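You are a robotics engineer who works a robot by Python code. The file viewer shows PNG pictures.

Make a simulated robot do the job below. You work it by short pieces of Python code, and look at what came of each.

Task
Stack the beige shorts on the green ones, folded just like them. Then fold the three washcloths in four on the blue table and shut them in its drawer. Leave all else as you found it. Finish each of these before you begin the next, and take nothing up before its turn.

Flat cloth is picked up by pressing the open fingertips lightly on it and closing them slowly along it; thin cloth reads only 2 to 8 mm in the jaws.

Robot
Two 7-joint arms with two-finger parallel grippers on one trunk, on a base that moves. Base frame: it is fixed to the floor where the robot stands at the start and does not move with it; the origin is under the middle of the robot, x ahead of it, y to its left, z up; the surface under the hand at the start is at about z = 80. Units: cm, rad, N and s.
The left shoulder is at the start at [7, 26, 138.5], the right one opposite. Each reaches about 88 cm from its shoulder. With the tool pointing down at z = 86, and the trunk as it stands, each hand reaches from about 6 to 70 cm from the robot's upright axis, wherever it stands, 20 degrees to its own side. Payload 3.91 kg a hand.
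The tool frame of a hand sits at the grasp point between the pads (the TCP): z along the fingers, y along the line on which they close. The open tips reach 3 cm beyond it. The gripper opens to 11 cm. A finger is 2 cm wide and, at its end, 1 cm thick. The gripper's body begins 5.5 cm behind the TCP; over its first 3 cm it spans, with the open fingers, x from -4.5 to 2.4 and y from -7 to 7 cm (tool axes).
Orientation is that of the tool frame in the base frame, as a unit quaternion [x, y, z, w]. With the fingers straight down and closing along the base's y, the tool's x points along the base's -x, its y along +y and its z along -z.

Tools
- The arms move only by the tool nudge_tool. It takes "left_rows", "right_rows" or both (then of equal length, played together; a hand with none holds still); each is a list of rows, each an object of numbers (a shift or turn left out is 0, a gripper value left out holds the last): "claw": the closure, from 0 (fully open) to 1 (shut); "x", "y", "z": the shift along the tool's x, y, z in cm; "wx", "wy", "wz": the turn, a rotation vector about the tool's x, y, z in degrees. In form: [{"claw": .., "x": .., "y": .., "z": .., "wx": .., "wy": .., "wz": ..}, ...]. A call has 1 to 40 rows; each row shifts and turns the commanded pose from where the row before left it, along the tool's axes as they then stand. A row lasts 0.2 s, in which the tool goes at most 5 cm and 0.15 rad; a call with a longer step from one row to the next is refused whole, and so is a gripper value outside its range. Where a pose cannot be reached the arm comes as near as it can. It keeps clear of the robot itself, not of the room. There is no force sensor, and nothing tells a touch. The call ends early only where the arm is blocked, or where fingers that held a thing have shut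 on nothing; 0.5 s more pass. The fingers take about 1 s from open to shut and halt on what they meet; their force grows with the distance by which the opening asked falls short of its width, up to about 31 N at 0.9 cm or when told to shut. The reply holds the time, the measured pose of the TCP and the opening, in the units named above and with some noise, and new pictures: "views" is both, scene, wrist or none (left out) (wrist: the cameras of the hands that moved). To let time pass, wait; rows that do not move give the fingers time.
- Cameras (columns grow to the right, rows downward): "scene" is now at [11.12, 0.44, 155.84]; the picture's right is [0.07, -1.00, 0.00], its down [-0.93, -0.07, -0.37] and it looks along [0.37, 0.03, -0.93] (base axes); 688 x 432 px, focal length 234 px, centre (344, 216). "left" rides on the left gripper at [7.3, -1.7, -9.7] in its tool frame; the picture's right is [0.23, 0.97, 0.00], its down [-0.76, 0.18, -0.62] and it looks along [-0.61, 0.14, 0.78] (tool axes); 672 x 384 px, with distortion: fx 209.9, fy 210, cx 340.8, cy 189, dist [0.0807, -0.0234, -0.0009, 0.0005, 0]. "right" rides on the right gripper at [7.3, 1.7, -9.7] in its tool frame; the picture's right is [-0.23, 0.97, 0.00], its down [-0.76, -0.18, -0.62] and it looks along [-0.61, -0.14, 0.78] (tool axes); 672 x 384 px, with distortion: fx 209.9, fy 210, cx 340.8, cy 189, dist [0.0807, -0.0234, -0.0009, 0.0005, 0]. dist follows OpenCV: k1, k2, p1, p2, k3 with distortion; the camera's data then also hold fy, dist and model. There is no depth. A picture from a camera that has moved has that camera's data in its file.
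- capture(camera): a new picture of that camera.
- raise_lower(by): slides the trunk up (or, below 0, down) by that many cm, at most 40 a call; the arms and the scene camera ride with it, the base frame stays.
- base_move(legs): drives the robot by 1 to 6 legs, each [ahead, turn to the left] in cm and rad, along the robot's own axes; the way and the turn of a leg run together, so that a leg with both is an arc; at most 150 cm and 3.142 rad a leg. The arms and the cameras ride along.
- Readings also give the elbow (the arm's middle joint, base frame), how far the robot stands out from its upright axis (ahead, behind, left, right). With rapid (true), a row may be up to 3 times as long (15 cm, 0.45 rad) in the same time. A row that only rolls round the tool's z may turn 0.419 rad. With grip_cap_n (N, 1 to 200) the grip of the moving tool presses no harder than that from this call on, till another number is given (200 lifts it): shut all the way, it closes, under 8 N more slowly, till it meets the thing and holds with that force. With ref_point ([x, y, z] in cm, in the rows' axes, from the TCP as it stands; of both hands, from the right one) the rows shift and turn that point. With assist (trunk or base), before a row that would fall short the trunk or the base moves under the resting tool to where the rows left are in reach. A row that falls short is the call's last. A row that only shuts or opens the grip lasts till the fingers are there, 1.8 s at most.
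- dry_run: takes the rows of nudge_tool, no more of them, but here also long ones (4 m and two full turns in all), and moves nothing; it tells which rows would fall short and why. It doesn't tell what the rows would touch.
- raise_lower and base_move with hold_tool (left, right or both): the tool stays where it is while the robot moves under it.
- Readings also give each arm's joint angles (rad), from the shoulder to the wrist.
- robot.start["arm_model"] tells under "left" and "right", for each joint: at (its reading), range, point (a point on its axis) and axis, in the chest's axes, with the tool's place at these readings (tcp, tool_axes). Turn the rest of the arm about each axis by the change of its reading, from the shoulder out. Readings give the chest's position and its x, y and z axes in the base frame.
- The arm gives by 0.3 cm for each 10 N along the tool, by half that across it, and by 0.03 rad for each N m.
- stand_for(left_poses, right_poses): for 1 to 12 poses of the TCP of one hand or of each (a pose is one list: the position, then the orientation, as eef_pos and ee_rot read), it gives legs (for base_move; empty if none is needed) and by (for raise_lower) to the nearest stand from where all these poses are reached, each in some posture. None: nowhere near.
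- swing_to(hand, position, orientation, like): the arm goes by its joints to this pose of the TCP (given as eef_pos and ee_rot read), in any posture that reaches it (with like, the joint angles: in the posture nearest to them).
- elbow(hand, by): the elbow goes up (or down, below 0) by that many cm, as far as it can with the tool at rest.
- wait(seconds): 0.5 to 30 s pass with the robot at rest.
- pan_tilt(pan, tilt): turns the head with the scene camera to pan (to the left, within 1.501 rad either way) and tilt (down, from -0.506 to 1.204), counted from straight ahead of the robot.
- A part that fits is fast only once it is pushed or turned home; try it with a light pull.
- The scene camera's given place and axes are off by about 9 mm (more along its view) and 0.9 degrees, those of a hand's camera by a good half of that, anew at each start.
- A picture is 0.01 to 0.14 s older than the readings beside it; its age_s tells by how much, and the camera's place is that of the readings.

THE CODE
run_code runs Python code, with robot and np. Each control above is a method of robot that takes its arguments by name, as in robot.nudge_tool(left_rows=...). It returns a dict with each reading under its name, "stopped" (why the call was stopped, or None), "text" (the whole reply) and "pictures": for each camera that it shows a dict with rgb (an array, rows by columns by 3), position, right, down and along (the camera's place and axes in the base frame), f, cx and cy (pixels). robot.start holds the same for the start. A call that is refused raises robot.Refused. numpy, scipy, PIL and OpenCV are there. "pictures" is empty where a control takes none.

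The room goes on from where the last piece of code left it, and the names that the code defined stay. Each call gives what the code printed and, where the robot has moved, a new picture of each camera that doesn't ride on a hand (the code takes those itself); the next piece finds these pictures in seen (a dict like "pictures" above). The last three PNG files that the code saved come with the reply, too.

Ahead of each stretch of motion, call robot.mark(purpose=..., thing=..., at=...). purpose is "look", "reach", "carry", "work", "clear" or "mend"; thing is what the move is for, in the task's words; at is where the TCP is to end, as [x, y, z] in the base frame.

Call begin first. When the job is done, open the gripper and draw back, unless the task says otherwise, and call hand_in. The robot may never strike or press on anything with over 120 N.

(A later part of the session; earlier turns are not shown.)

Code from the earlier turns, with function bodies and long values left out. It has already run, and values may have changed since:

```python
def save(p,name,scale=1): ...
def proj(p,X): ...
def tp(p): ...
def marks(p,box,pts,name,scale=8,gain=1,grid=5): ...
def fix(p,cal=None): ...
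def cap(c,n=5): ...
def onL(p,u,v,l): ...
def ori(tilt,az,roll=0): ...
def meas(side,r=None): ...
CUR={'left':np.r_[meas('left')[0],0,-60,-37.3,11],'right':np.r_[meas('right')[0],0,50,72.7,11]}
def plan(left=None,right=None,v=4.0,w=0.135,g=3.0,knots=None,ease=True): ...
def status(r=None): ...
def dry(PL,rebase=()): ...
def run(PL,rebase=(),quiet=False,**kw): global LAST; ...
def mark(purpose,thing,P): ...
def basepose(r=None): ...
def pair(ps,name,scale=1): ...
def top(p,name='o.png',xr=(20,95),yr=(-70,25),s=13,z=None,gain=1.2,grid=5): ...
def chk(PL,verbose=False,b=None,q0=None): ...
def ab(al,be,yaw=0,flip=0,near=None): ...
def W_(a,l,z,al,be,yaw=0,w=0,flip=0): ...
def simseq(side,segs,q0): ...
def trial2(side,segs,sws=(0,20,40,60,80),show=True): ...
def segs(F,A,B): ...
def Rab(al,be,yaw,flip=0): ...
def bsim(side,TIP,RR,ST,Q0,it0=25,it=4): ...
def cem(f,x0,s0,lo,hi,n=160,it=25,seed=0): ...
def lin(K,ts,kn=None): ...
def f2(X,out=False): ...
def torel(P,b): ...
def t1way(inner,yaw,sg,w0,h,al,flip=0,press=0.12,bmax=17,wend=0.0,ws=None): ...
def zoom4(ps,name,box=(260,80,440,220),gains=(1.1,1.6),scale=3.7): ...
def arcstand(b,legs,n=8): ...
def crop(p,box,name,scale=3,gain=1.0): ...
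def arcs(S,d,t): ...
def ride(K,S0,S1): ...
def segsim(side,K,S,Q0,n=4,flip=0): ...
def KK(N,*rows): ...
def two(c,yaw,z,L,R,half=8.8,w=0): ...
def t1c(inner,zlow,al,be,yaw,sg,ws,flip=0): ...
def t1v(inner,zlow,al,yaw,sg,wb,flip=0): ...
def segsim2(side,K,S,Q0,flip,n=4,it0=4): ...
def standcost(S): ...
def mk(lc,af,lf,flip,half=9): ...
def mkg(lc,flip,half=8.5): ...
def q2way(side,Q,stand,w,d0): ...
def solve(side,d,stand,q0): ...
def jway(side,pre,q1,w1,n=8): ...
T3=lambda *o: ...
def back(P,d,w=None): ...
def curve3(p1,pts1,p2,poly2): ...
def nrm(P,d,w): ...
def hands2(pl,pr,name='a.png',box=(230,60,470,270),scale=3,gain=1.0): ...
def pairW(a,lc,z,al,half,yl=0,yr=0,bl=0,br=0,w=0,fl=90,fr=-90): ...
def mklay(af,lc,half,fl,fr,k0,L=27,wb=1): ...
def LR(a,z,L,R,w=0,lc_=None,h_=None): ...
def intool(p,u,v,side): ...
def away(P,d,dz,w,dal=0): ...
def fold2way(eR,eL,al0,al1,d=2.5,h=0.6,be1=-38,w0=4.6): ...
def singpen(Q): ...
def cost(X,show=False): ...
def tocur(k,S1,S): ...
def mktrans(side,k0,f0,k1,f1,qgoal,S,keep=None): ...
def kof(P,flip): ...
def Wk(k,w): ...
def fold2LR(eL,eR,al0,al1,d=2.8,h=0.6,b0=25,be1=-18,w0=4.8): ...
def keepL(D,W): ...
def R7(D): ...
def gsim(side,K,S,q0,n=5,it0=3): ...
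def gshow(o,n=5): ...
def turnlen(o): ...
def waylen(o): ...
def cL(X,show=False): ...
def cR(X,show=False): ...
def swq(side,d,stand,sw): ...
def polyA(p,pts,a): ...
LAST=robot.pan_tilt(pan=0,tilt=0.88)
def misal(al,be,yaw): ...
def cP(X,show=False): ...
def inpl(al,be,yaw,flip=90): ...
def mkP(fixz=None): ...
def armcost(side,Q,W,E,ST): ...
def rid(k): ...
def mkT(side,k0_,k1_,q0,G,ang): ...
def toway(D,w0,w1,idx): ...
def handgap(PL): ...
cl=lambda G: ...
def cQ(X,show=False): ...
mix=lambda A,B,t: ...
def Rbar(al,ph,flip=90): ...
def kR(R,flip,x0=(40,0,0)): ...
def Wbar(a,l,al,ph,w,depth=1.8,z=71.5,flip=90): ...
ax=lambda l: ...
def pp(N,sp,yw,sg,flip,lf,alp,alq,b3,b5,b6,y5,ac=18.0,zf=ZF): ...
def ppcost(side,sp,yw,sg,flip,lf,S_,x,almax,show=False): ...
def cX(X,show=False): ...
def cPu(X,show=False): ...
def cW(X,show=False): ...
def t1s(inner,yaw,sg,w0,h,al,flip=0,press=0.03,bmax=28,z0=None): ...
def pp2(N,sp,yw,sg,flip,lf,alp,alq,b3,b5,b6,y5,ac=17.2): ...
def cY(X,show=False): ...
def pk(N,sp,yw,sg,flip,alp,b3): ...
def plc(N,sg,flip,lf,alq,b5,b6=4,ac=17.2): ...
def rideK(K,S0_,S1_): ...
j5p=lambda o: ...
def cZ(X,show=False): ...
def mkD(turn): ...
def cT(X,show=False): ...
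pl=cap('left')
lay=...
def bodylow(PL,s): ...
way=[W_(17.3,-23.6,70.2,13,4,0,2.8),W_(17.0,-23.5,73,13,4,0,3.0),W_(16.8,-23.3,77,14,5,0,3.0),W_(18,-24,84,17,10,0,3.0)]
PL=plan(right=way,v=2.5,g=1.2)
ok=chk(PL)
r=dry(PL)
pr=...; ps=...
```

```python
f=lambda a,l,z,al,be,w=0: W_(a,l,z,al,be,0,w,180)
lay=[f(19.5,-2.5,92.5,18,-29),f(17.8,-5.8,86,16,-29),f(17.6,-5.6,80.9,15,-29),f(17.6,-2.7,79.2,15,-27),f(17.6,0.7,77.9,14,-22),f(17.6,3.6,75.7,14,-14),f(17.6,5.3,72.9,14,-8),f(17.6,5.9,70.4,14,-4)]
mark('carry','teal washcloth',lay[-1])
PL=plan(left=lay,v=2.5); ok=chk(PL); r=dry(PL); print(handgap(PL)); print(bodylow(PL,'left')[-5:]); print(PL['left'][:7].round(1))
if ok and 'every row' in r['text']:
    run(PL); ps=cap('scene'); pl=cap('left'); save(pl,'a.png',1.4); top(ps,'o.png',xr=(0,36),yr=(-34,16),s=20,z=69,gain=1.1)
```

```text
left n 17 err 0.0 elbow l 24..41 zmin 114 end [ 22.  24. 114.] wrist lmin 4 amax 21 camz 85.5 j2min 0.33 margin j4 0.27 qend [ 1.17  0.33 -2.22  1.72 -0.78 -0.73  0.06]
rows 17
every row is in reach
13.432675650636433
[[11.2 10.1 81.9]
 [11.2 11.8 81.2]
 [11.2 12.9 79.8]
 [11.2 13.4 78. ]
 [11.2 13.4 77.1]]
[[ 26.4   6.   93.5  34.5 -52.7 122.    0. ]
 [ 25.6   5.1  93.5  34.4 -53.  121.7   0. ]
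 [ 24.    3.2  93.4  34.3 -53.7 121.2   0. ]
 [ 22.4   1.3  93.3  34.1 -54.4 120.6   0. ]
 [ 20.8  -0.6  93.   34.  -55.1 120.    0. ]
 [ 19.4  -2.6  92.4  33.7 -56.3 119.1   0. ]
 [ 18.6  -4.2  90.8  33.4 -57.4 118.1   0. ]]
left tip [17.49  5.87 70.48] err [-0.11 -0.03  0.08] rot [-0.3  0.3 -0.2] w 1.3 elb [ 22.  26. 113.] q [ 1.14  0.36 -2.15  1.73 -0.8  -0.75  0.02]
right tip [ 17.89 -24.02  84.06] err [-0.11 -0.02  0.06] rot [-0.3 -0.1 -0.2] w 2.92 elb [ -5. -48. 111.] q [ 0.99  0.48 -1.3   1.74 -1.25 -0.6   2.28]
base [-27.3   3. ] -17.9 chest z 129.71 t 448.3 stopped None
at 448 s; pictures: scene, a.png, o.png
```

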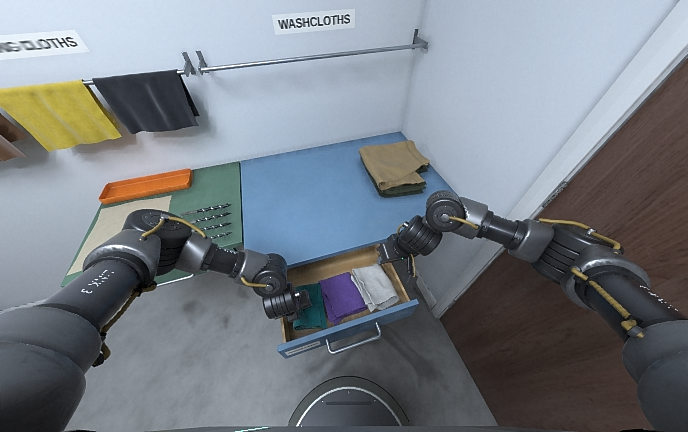

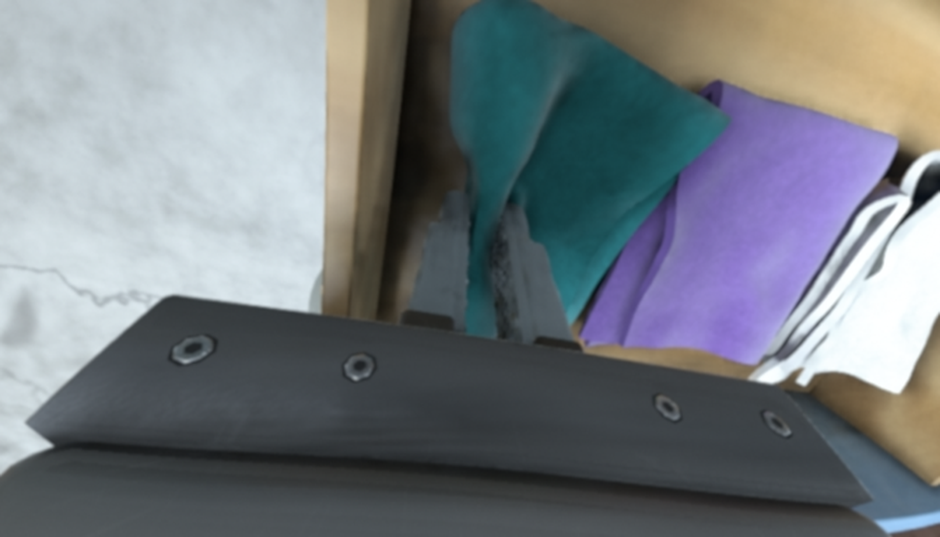

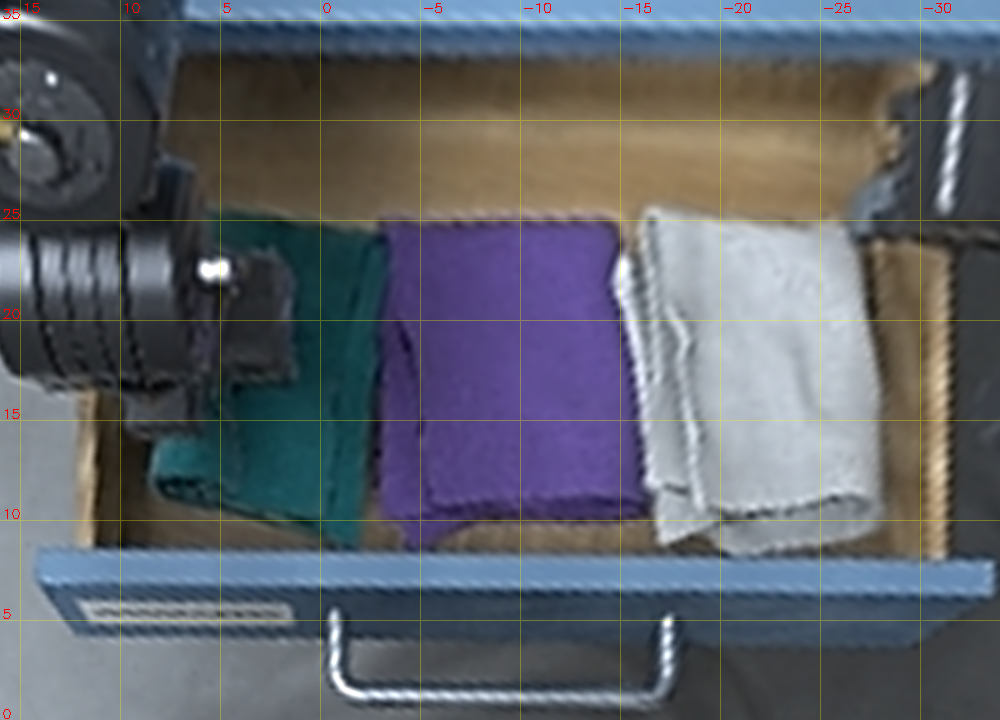

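```python
way=[f(17.6,5.6,70.4,14,-4,3.1),f(17.3,5.5,73.2,14,-4,3.3),f(16.8,5.2,77.5,16,-6,3.3),f(13,3,83,20,-12,3.3)]
mark('clear','teal washcloth',way[-1])
PL=plan(left=way,v=2.5,g=1.2); ok=chk(PL); r=dry(PL)
if ok and 'every row' in r['text']:
    run(PL); ps=cap('scene'); pl=cap('left'); pr=cap('right'); pair([pl,pr],'a.png',1.2); top(ps,'o.png',xr=(0,36),yr=(-34,16),s=20,z=69,gain=1.3)
```

```text
left n 10 err 0.0 elbow l 20..25 zmin 113 end [ 23.  20. 118.] wrist lmin 4 amax 16 camz 85.5 j2min 0.22 margin j5 0.14 qend [ 1.31  0.22 -2.13  2.2  -1.32 -0.96  0.81]
rows 10
every row is in reach
left tip [12.84  3.01 83.07] err [-0.16  0.01  0.07] rot [0.1 0.1 0.1] w 3.3 elb [ 23.  19. 119.] q [ 1.33  0.19 -2.16  2.2  -1.3  -0.95  0.84]
right tip [ 17.88 -23.97  84.06] err [-0.12  0.03  0.06] rot [-0.3 -0.1 -0.2] w 2.92 elb [ -5. -48. 111.] q [ 0.99  0.48 -1.3   1.74 -1.25 -0.6   2.27]
base [-27.3   3. ] -17.9 chest z 129.73 t 451.6 stopped None
at 452 s; pictures: scene, a.png, o.png
```

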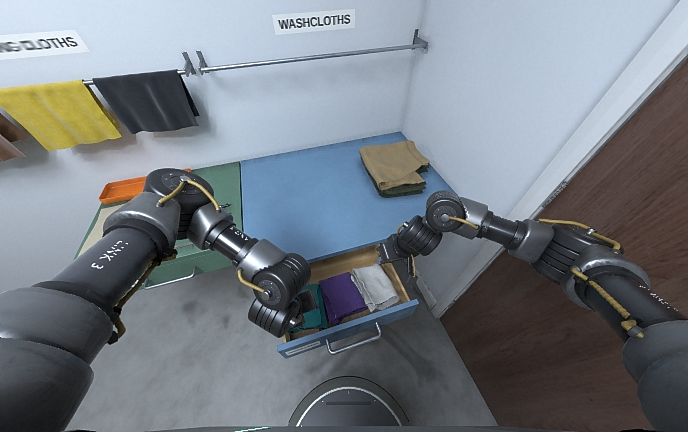

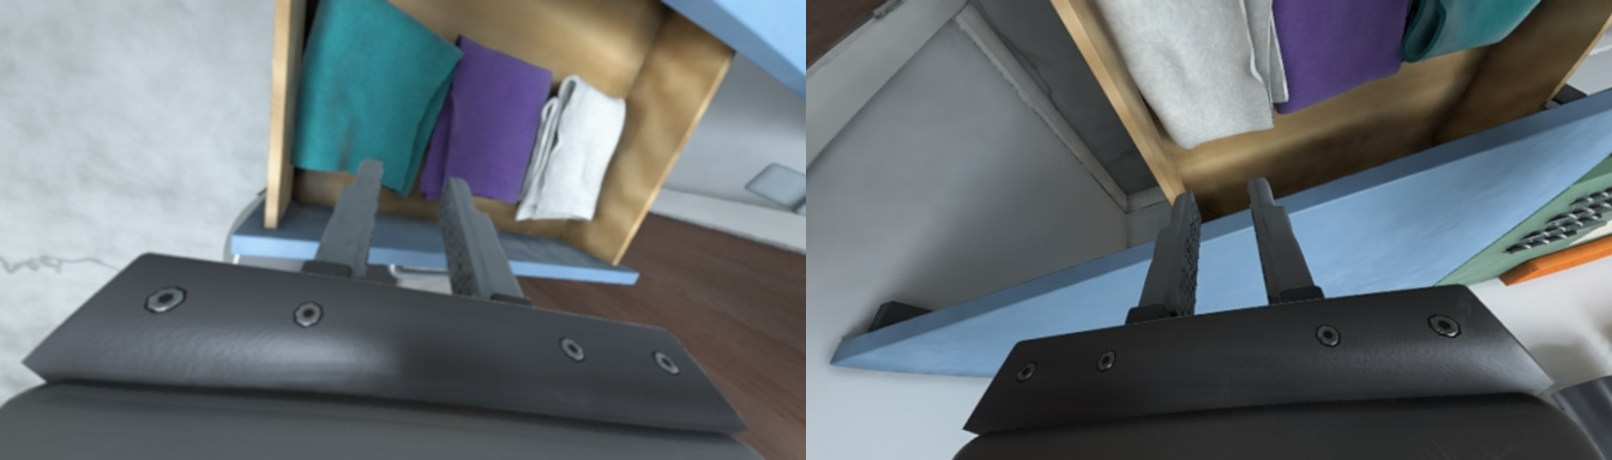

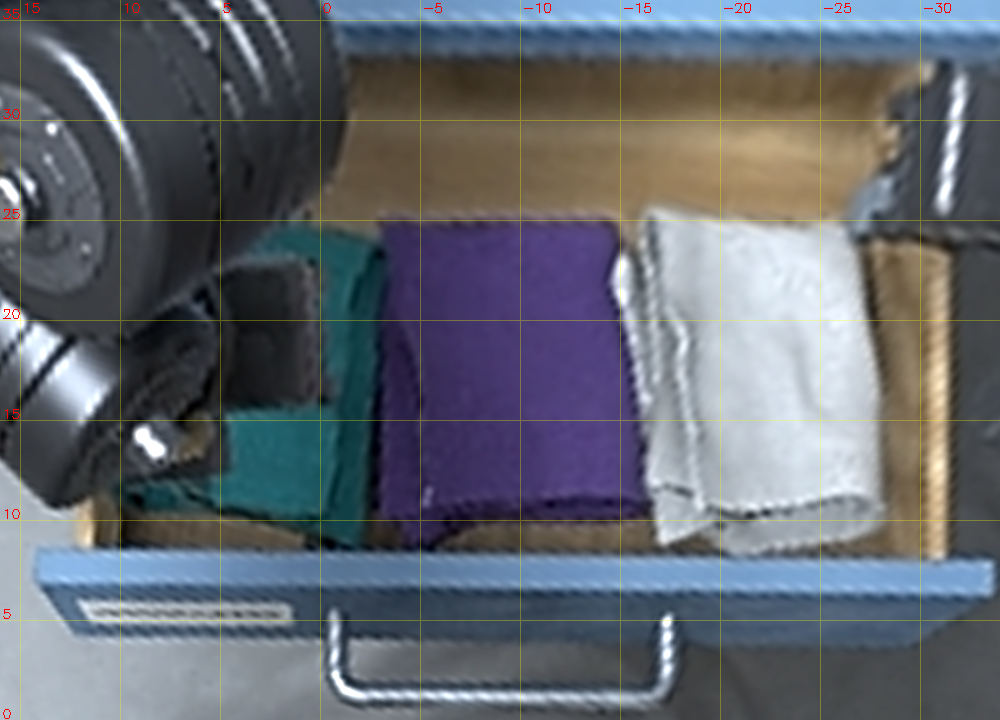

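```python
S=basepose()
def pushK(N,abar,l,al,be,flip):
    R=Rab(al,be,0*al); n=-R[:,:,0]; n=n.copy(); n[:,1]=0; n/=np.linalg.norm(n,axis=1)[:,None]; zt=R[:,:,2]
    p=np.stack([abar+0*al,l+0*al,71.65+0*al],1)-1.6*n+2.2*zt
    return np.concatenate([p,np.stack([al,be,0*al,flip+0*al],1)],1)
RP={}
for side,flip,sg in (('left',180,-1),('right',0,1)):
    q0=np.array(LAST[side+'_joint angles']); kn=np.r_[kof(CUR[side],flip),flip]
    def cC(X,show=False):
        N=len(X); al,be,l,av,bv,dl=X.T; P0=pushK(N,-2.0,l,al,be,flip); P1=pushK(N,25.2,l,al,be,flip)
        V=P0.copy(); V[:,0]+=2; V[:,1]+=dl; V[:,2]=80.5; V[:,3]=av; V[:,4]=bv
        K=np.stack([np.tile(kn,(N,1)),V,P0,P1],1); o=gsim(side,K,S,q0,8)
        if show: gshow(o,4); return K[0]
        return j5p(o)+4e-4*be**2+2e-3*turnlen(o)+3e-3*waylen(o)
    c,x=cem(cC,[30,sg*10,-9,28,sg*12,0],[6,6,3,6,6,3],[10,-25,-13.5,0,-40,-10],[42,25,-5,55,40,10],n=160,it=15); print(side,c,x.round(1)); RP[side]=(x,cC(x[None],True))
```

```text
left 0.4481846237882443 [ 10.1 -12.6  -8.    4.  -38.2  -1.2]
   [ 13.   3.  83.  20. -12.   0. 180.] [ 1.33  0.2  -2.16  2.2  -1.29 -0.95  0.82] elb [ 23.  19. 119.] wr [  5.   7. 103.] cam [16.  8. 98.] 0.0
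   [  6.  -3.  82.  12. -25.   0. 180.] [ 1.14  0.29 -2.04  2.19 -0.89 -1.08  0.36] elb [ 21.  23. 113.] wr [  1.   6. 101.] cam [11.  5. 95.] 0.0
   [ -1. -10.  80.   4. -38.   0. 180.] [ 0.88  0.36 -2.03  2.11 -0.09 -1.01 -0.48] elb [ 17.  27. 105.] wr [-3.  4. 98.] cam [ 6.  1. 91.] 0.0
   [ -2.  -9.  75.   7. -25.   0. 180.] [ 0.83  0.2  -1.93  1.95 -0.67 -1.11 -0.04] elb [ 15.  21. 103.] wr [-5.  0. 95.] cam [ 4. -1. 87.] 0.0
   [ -3.  -8.  69.  10. -13.   0. 180.] [ 0.69  0.04 -1.83  1.67 -1.08 -1.13  0.16] elb [  9.  17. 100.] wr [-7. -4. 90.] cam [ 3. -4. 83.] 0.0
   [ 10.  -8.  69.  10. -13.   0. 180.] [ 0.89  0.16 -1.82  1.54 -0.87 -0.83 -0.11] elb [ 16.  19. 105.] wr [ 7. -4. 90.] cam [16. -4. 83.] 0.0
   [ 24.  -8.  69.  10. -13.   0. 180.] [ 1.01  0.18 -1.8   1.21 -0.76 -0.5  -0.37] elb [ 19.  19. 109.] wr [20. -4. 90.] cam [30. -4. 83.] 0.0
right 0.2437681593496584 [ 18.2   3.4 -13.5  23.6  17.3  -6.5]
   [ 18. -24.  84.  17.  10.   0.   0.] [ 0.99  0.49 -1.3   1.73 -1.24 -0.59  2.26] elb [ -5. -48. 111.] wr [ 12. -28. 105.] cam [  6. -24.  95.] 0.0
   [  9. -22.  82.  20.  14.   0.   0.] [ 0.81  0.63 -1.32  2.05 -1.12 -0.77  2.32] elb [-12. -50. 108.] wr [  1. -27. 102.] cam [ -4. -23.  92.] 0.0
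   [ -1. -20.  80.  24.  17.   0.   0.] [ 0.5   0.78 -1.31  2.25 -0.75 -0.97  2.  ] elb [-22. -52. 105.] wr [-10. -26. 100.] cam [-14. -21.  90.] 0.0
   [ -2. -17.  75.  21.  10.   0.   0.] [ 0.43  0.62 -1.38  2.1  -0.68 -1.14  1.88] elb [-21. -47. 100.] wr [-10. -20.  95.] cam [-14. -17.  85.] 0.0
   [ -3. -13.  69.  18.   3.   0.   0.] [ 0.42  0.47 -1.53  1.9  -0.49 -1.24  1.74] elb [-20. -42.  98.] wr [-10. -15.  90.] cam [-15. -12.  80.] 0.0
   [ 11. -13.  69.  18.   3.   0.   0.] [ 0.5   0.28 -1.22  1.56 -0.8  -1.09  1.72] elb [-13. -37.  98.] wr [  4. -15.  90.] cam [ -1. -12.  80.] 0.0
   [ 24. -13.  69.  18.   3.   0.   0.] [ 0.72  0.05 -1.19  1.02 -0.74 -0.84  1.54] elb [ -4. -31. 102.] wr [ 17. -15.  90.] cam [ 12. -12.  80.] 0.0
at 452 s; pictures: none, as the robot has not moved
```

```python
al_=np.array([24.]); be_=np.array([4.])
P0=Wk(pushK(1,-1.2,-12,al_,be_,0)[0],3.0); Pc=Wk(pushK(1,1.0,-12,al_,be_,0)[0],3.0); Pe=Wk(pushK(1,25.0,-12.15,al_,be_,0)[0],3.0); print(P0.round(1),Pc.round(2),Pe.round(2))
mark('reach','drawer',Pc)
WR=[W_(7,-21,83,22,14,0,3),W_(-1.5,-16.5,78.5,24,12,0,3),P0]
WL=[f(12,8,85,23,-20,5),f(12,14,87,27,-26,7),f(13,18,88,30,-30,8)]
PL=plan(left=WL,right=WR,v=3.5); ok=chk(PL); r=dry(PL); print(handgap(PL)); print(PL['right'][:,:3].round(1))
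if ok and 'every row' in r['text']:
    run(PL); ps=cap('scene'); pr=cap('right'); save(pr,'a.png',1.4); top(ps,'o.png',xr=(-6,36),yr=(-34,16),s=20,z=69,gain=1.3)
```

```text
[ -1.8 -11.9  69.   24.3   8.9   9.8   3. ] [  0.43 -11.86  69.    24.31   8.9    9.76   3.  ] [ 24.43 -12.01  69.    24.31   8.9    9.76   3.  ]
left n 11 err 2.4 elbow l 19..33 zmin 116 end [ 22.  33. 116.] wrist lmin 4 amax 8 camz 98.0 j2min 0.20 margin j3 0.06 qend [ 1.21  0.53 -2.51  2.45 -1.41 -1.82  1.14]
right n 11 err 0.0 elbow l -51..-42 zmin 99 end [-17. -42.  99.] wrist lmin -32 amax 12 camz 78.2 j2min 0.44 margin j5 0.24 qend [ 0.53  0.44 -1.85  1.88  0.07 -1.24  1.49]
rows 11
left hand would fall short: row 8, 9 (row 8: joint 3, 4 at its end (1 is at the shoulder); short by 1.1 cm and 0.017 rad; another posture of the arm reaches the last pose; with assist the robot looks for a place from which the rows are in reach)
19.648680264763897
[[ 18.  -24.   84. ]
 [ 16.4 -23.7  84. ]
 [ 13.2 -22.9  83.8]
 [ 10.1 -22.   83.5]
 [  6.9 -21.   83. ]
 [  3.9 -19.8  82.2]
 [  1.1 -18.6  81. ]
 [ -1.2 -17.1  79.3]
 [ -1.6 -15.3  76.6]
 [ -1.7 -13.8  73.6]
 [ -1.8 -12.5  70.5]
 [ -1.8 -11.9  69. ]]
at 452 s; pictures: scene
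```

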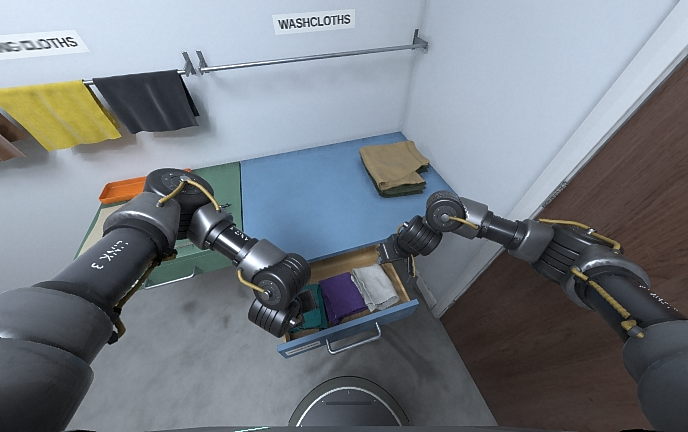

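```python
q0=np.array(LAST['left_joint angles']); kn=np.r_[kof(CUR['left'],180),180]
def cRst(X,show=False):
    N=len(X); K=KK(N,kn,list(X.T)+[180]); o=gsim('left',K,S,q0,10)
    if show: gshow(o,2); return K[0]
    return j5p(o)+2e-3*turnlen(o)+3e-3*waylen(o)+np.maximum(0,o['Q'][:,-1,3]-2.1)**2*10
c,x=cem(cRst,[19,16,86,12,-22,0],[2,2,1,6,6,6],[10,14,85,-10,-45,-30],[21,26,92,40,10,30],n=160,it=15); print(c,x.round(1)); Kr=cRst(x[None],True)
PL=plan(left=[Wk(Kr[1],8)],right=WR,v=3.5); ok=chk(PL); r=dry(PL); print(handgap(PL))
if ok and 'every row' in r['text']:
    run(PL); ps=cap('scene'); pr=cap('right'); save(pr,'a.png',1.4); top(ps,'o.png',xr=(-6,36),yr=(-34,16),s=20,z=69,gain=1.3)
```

```text
0.06898847411593528 [ 21.   14.   85.    6.8 -11.3  -0.3]
   [ 13.   3.  83.  20. -12.   0. 180.] [ 1.33  0.2  -2.16  2.2  -1.29 -0.95  0.82] elb [ 23.  19. 119.] wr [  5.   7. 103.] cam [16.  8. 98.] 0.0
   [ 15.   5.  83.  17. -12.  -0. 180.] [ 1.34  0.37 -2.11  2.21 -1.15 -0.9   0.55] elb [ 24.  25. 120.] wr [  8.  10. 104.] cam [18. 10. 98.] 0.0
   [ 16.   7.  84.  15. -12.  -0. 180.] [ 1.35  0.51 -2.08  2.21 -1.04 -0.82  0.32] elb [ 24.  30. 121.] wr [ 11.  12. 105.] cam [21. 12. 98.] 0.0
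   [ 18.  10.  84.  12. -12.  -0. 180.] [ 1.37  0.63 -2.05  2.19 -0.96 -0.72  0.15] elb [ 23.  35. 122.] wr [ 13.  14. 105.] cam [23. 14. 99.] 0.0
   [ 19.  12.  85.   9. -11.  -0. 180.] [ 1.39  0.73 -2.04  2.15 -0.92 -0.6   0.01] elb [ 23.  38. 123.] wr [ 16.  16. 106.] cam [25. 16. 99.] 0.0
   [ 21.  14.  85.   7. -11.  -0. 180.] [ 1.42  0.81 -2.03  2.11 -0.89 -0.48 -0.11] elb [ 22.  41. 124.] wr [ 18.  18. 106.] cam [28. 18. 99.] 0.0
left n 11 err 0.0 elbow l 19..41 zmin 119 end [ 22.  41. 124.] wrist lmin 4 amax 21 camz 98.0 j2min 0.20 margin j5 0.21 qend [ 1.41  0.81 -2.03  2.11 -0.89 -0.48 -0.11]
right n 11 err 0.0 elbow l -51..-42 zmin 99 end [-17. -42.  99.] wrist lmin -32 amax 12 camz 78.2 j2min 0.44 margin j5 0.24 qend [ 0.53  0.44 -1.85  1.88  0.07 -1.24  1.49]
rows 11
every row is in reach
19.489221414076685
left tip [20.82 13.98 85.08] err [-0.18 -0.02  0.08] rot [0.3 0.1 0.2] w 8.1 elb [ 22.  41. 124.] q [ 1.4   0.81 -2.01  2.12 -0.92 -0.48 -0.09]
right tip [ -1.86 -11.85  69.02] err [-0.1   0.01  0.02] rot [-0.1  0.3 -0.2] w 2.92 elb [-18. -42.  98.] q [ 0.46  0.45 -1.78  1.89  0.13 -1.24  1.36]
base [-27.3   3. ] -17.9 chest z 129.72 t 454.5 stopped None
at 455 s; pictures: scene, a.png, o.png
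```

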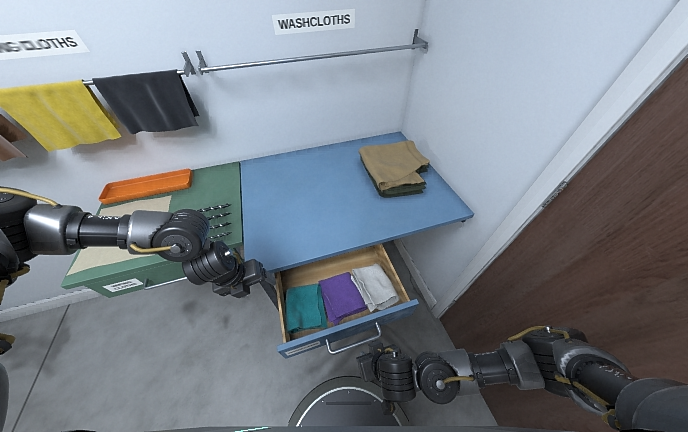

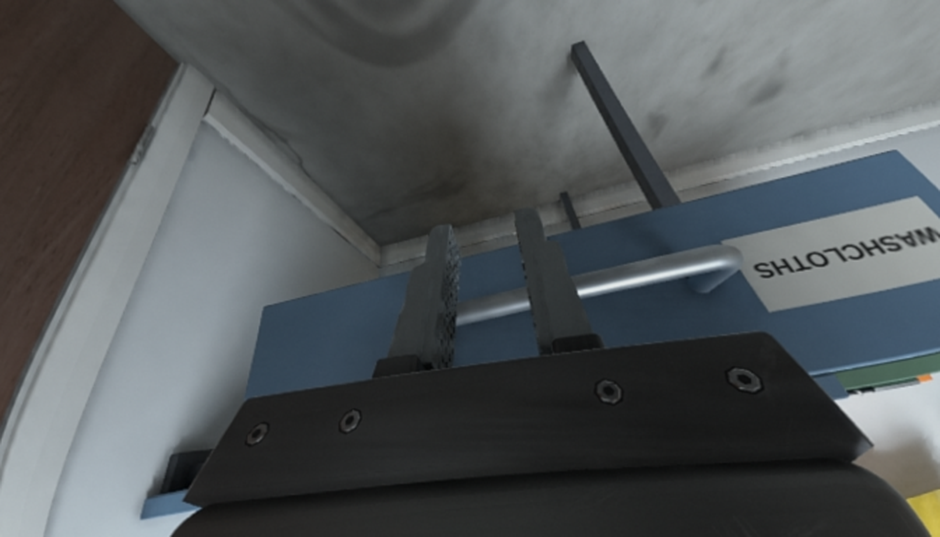

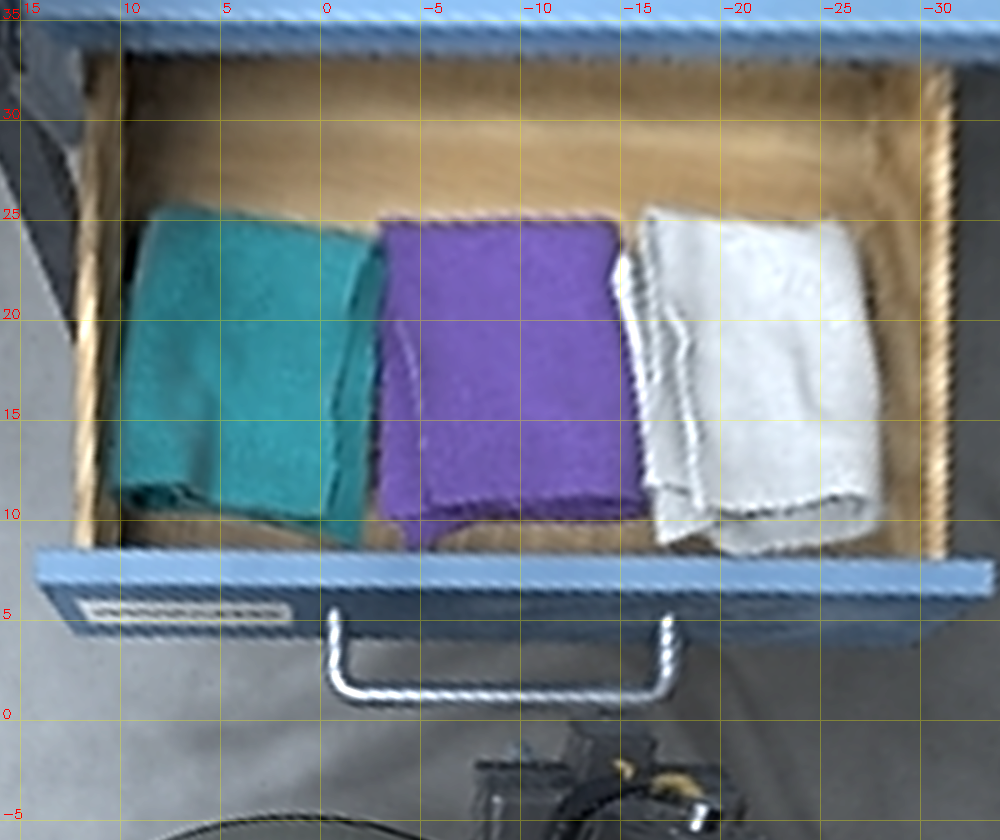

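```python
mark('work','drawer',Pe)
xs=np.r_[-1.76,-0.6,0.4,1.4,2.9,4.9,6.9,8.9,10.9,12.9,14.9,16.9,18.8,20.4,21.7,22.7,23.4,23.9,24.2]
D=np.tile(Pe,(len(xs),1)); D[:,0]=xs; D[:,1]=np.interp(xs,[0.4,24.4],[-11.86,-12.0]); D[0]=CUR['right']
PL={'right':D}; ok=chk(PL); r=dry(PL)
if 'every row' in r['text']:
    run(PL); ps=cap('scene'); pr=cap('right'); pl=cap('left'); pair([pl,pr],'a.png',1.2); marks(ps,(235,215,420,320),[],'b.png',scale=7,grid=10,gain=1.5)
```

```text
right n 18 err 0.0 elbow l -42..-31 zmin 96 end [ -7. -31.  99.] wrist lmin -21 amax 15 camz 78.2 j2min 0.07 margin j2 0.47 qend [ 0.6   0.07 -1.13  1.13 -0.51 -0.92  1.32]
rows 18
every row is in reach
left tip [20.82 14.03 85.05] err [-0.18  0.03  0.05] rot [0.3 0.1 0.2] w 8.1 elb [ 22.  41. 124.] q [ 1.4   0.81 -2.01  2.12 -0.92 -0.48 -0.09]
right tip [ 24.03 -11.98  69.03] err [-0.17  0.02  0.03] rot [-0.1  0.4 -0. ] w 2.92 elb [ -8. -31.  99.] q [ 0.58  0.07 -1.1   1.14 -0.52 -0.94  1.3 ]
base [-27.3   3. ] -17.9 chest z 129.67 t 458.5 stopped None
at 459 s; pictures: scene, a.png, b.png
```

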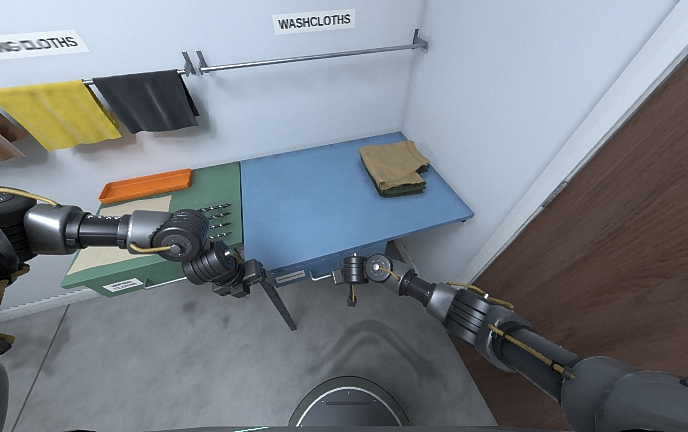

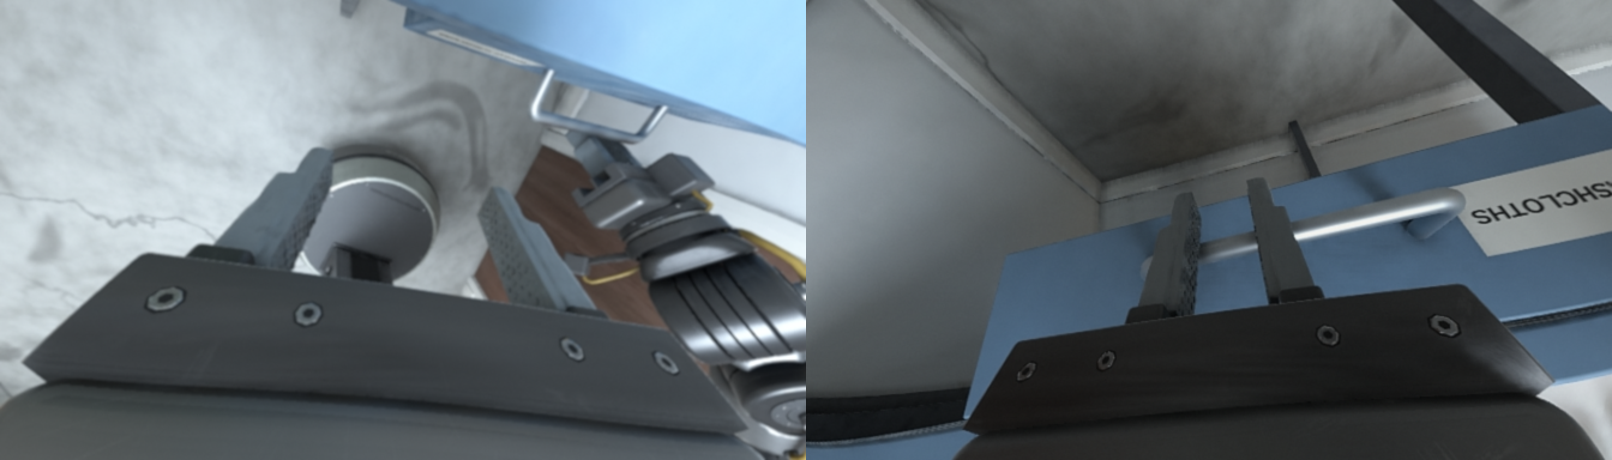

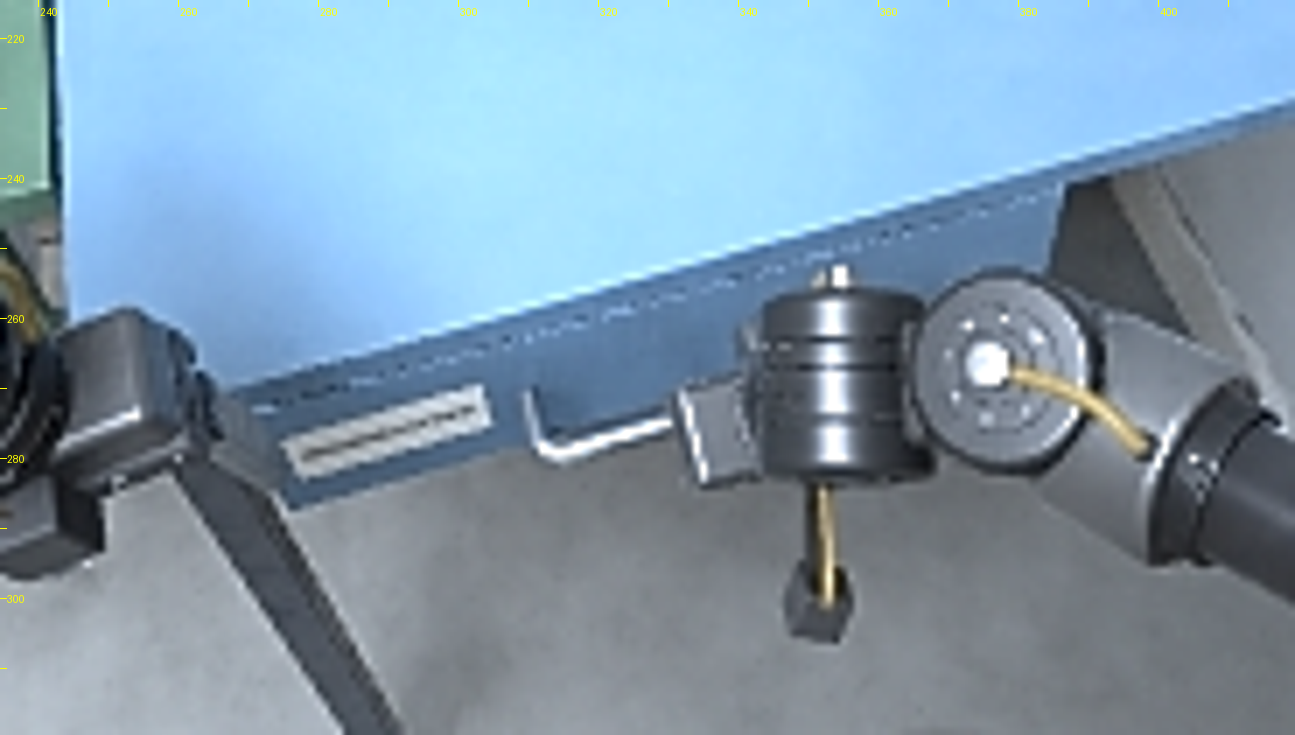

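```python
for i in range(3):
    P=CUR['right'].copy(); P[0]+=0.55 if i==0 else 0.3
    run(plan(right=[P],v=0.3,ease=False),quiet=True); e=meas('right')[0]-P[:3]; print(P[0].round(2),e.round(2),LAST['stopped'])
    if e[0]<-0.3 or LAST['stopped']: break
status(); ps=cap('scene'); marks(ps,(235,215,420,320),[],'b.png',scale=7,grid=10,gain=1.5)
```

```text
24.75 [-0.4   0.02  0.03] None
left tip [20.71 14.02 85.12] err [-0.29  0.02  0.12] rot [ 0.2 -0.   0.2] w 8.1 elb [ 21.  41. 124.] q [ 1.4   0.81 -2.01  2.12 -0.92 -0.48 -0.09]
right tip [ 24.35 -11.98  69.03] err [-0.4   0.02  0.03] rot [-0.1  0.4  0.2] w 2.92 elb [ -7. -31.  99.] q [ 0.59  0.06 -1.1   1.12 -0.52 -0.92  1.29]
base [-27.3   3. ] -17.9 chest z 129.67 t 459.3 stopped None
at 459 s; pictures: scene, b.png
```

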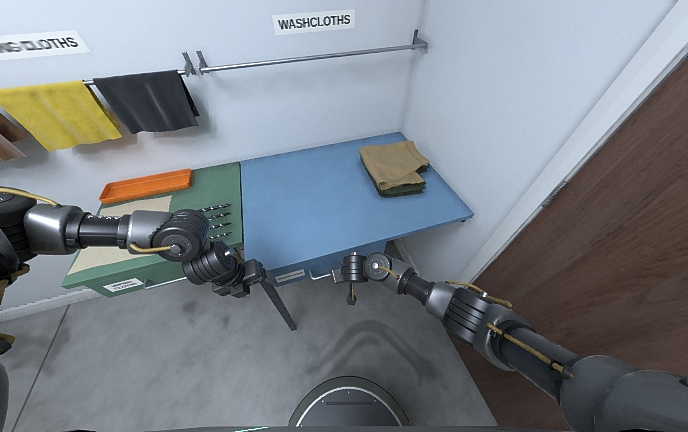

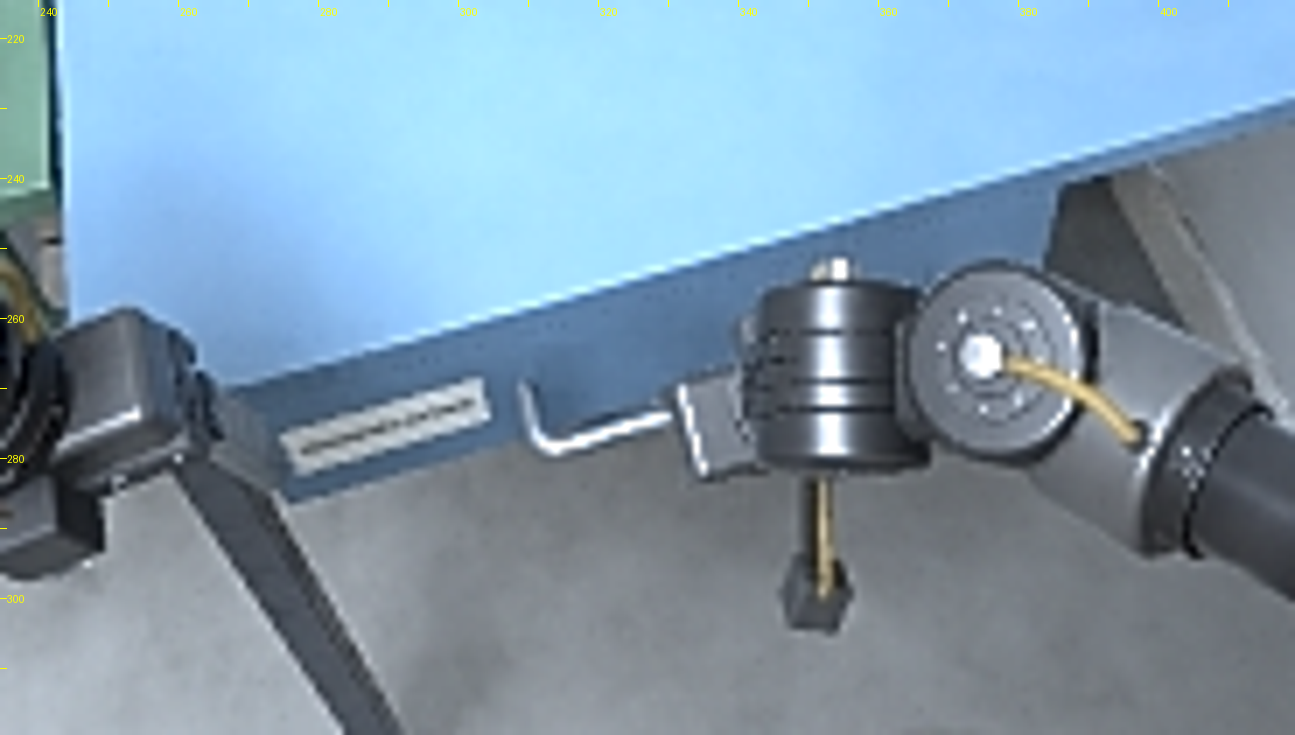

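```python
P=CUR['right'].copy()
W1=P+np.array([-4,-0.5,1,0,0,0,1]); W2=W_(13,-20,79,24,10,0,8)
mark('clear','drawer',W2)
PL=plan(right=[W1,W2],v=3.5); ok=chk(PL); r=dry(PL)
if 'every row' in r['text']:
    run(PL); ps=cap('scene'); pr=cap('right')
    bar=np.array([[25.0,l,71.55] for l in np.linspace(-3,-16,8)]+[[28.7,-17.2,71.5],[28.7,-1.2,71.7]])
    marks(ps,(235,120,485,320),[tuple(x) for x in proj(tp(fix(ps)),bar)],'b.png',scale=5.5,grid=10,gain=1.2)
    marks(pr,(150,0,672,260),[tuple(x) for x in proj(tp(fix(pr)),bar)],'a.png',scale=2.5,grid=10,gain=1.4)
    top(ps,'o.png',xr=(38,86),yr=(-70,-28),s=20,z=85,gain=1.2)
```

```text
right n 7 err 0.0 elbow l -39..-30 zmin 96 end [-18. -39.  96.] wrist lmin -31 amax 16 camz 78.2 j2min 0.06 margin j5 0.14 qend [ 0.36  0.32 -0.64  1.83 -1.32 -1.08  1.8 ]
rows 7
every row is in reach
left tip [20.82 14.01 85.06] err [-0.18  0.01  0.06] rot [0.3 0.1 0.2] w 8.1 elb [ 21.  41. 124.] q [ 1.4   0.81 -2.01  2.11 -0.92 -0.49 -0.09]
right tip [ 12.88 -20.02  79.09] err [-0.12 -0.02  0.09] rot [-0.2 -0.3 -0.1] w 8.03 elb [-17. -39.  97.] q [ 0.38  0.35 -0.69  1.84 -1.3  -1.07  1.83]
base [-27.3   3. ] -17.9 chest z 129.76 t 461.1 stopped None
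at 461 s; pictures: scene, b.png, a.png, o.png
```

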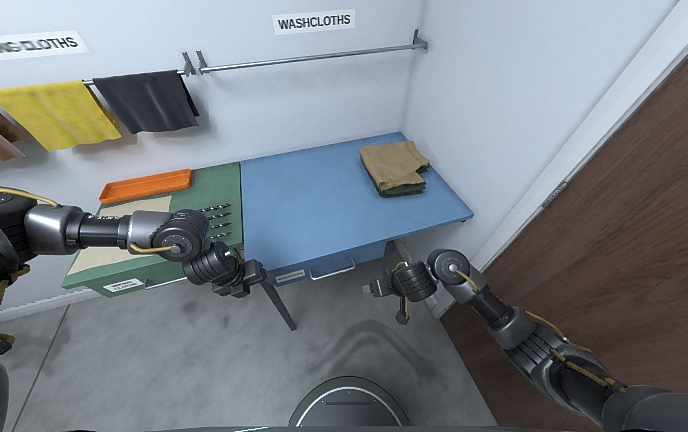

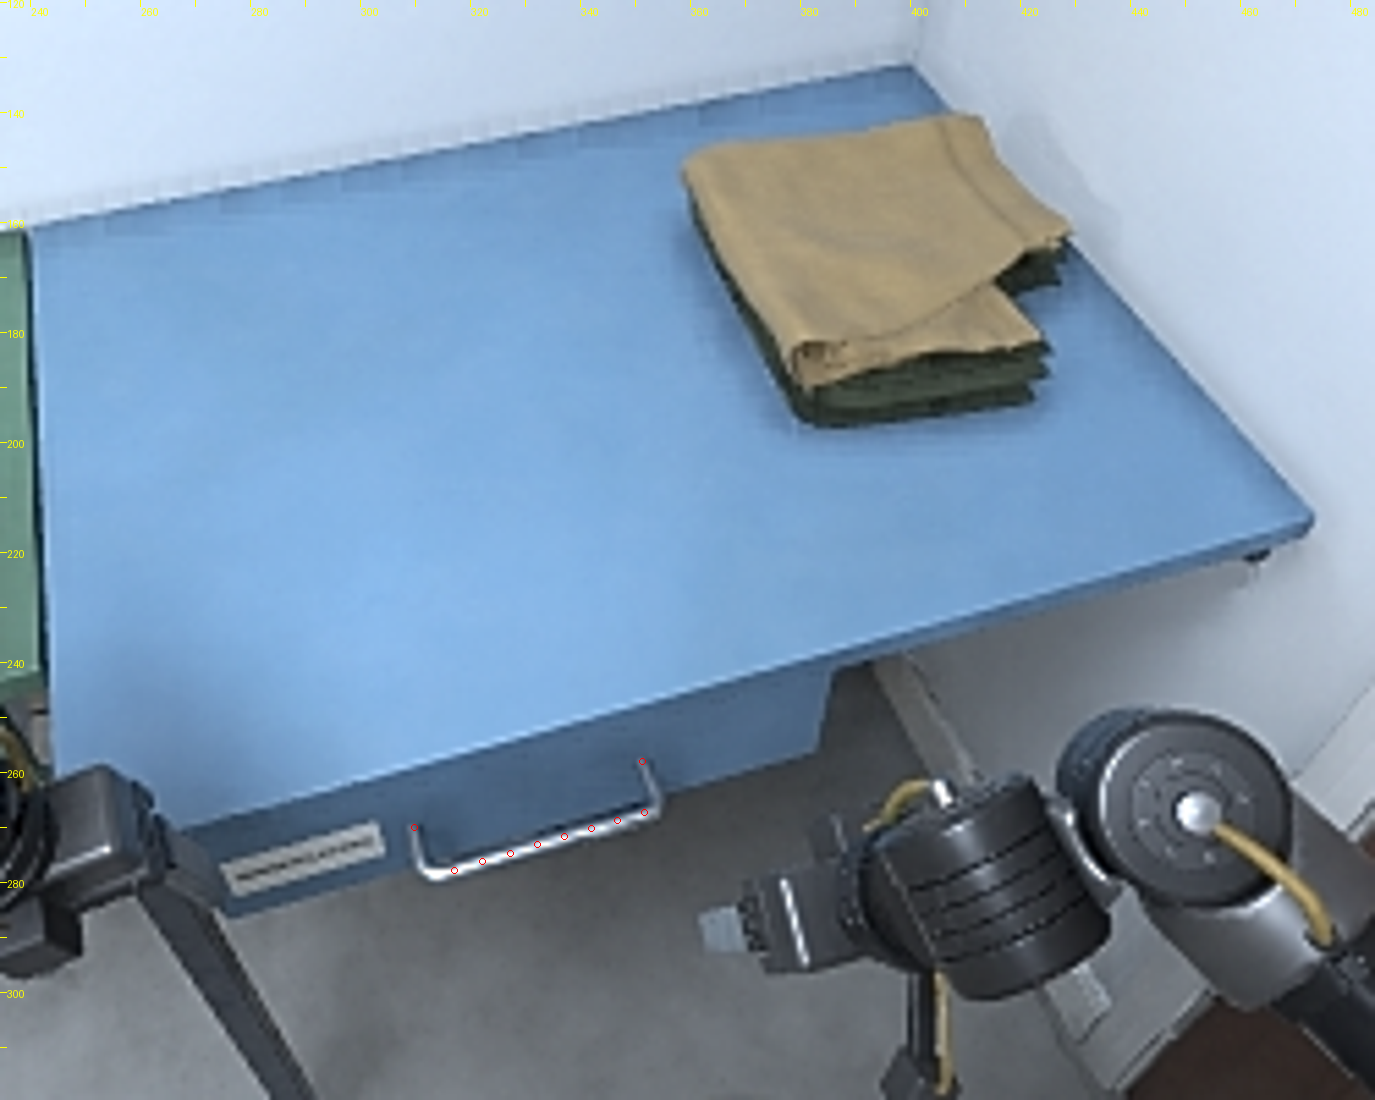

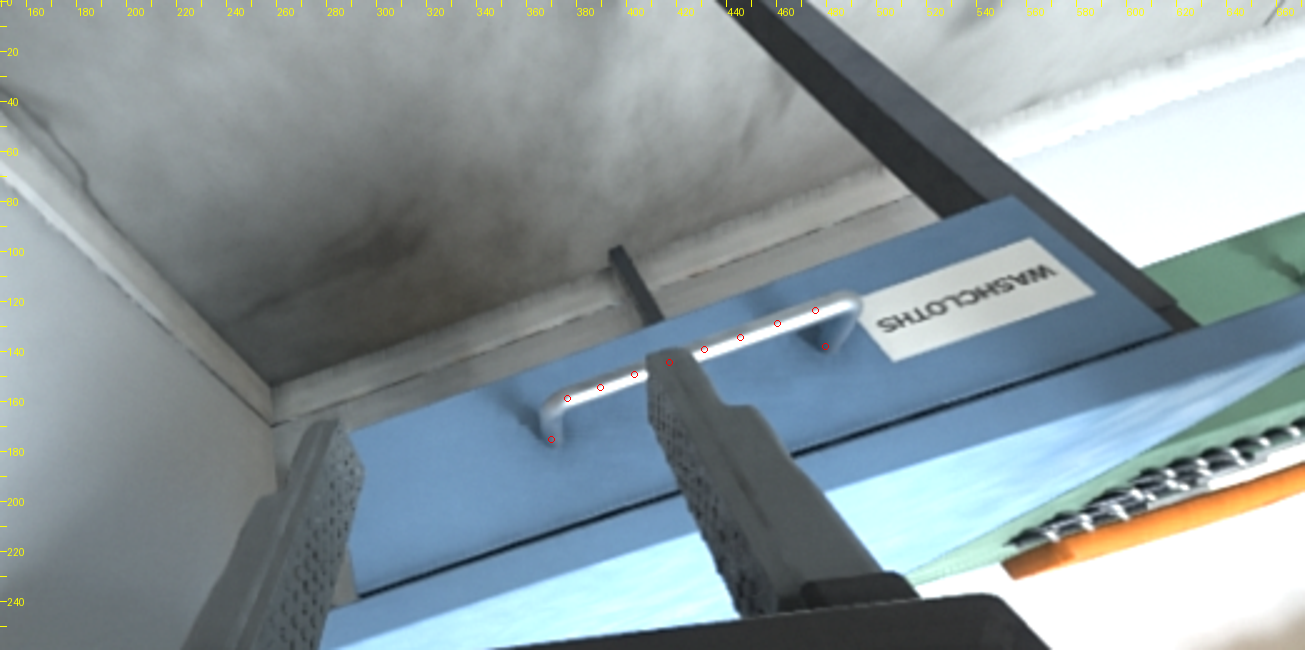

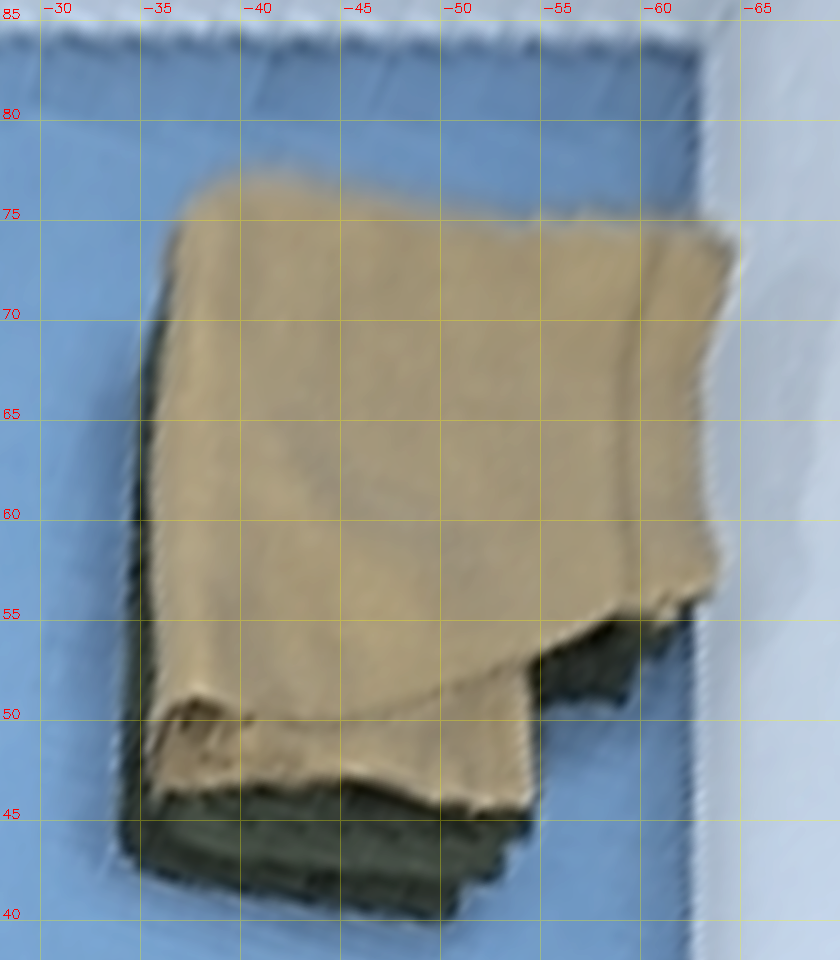

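Request:
hand_in()

```text
Handed in.
```

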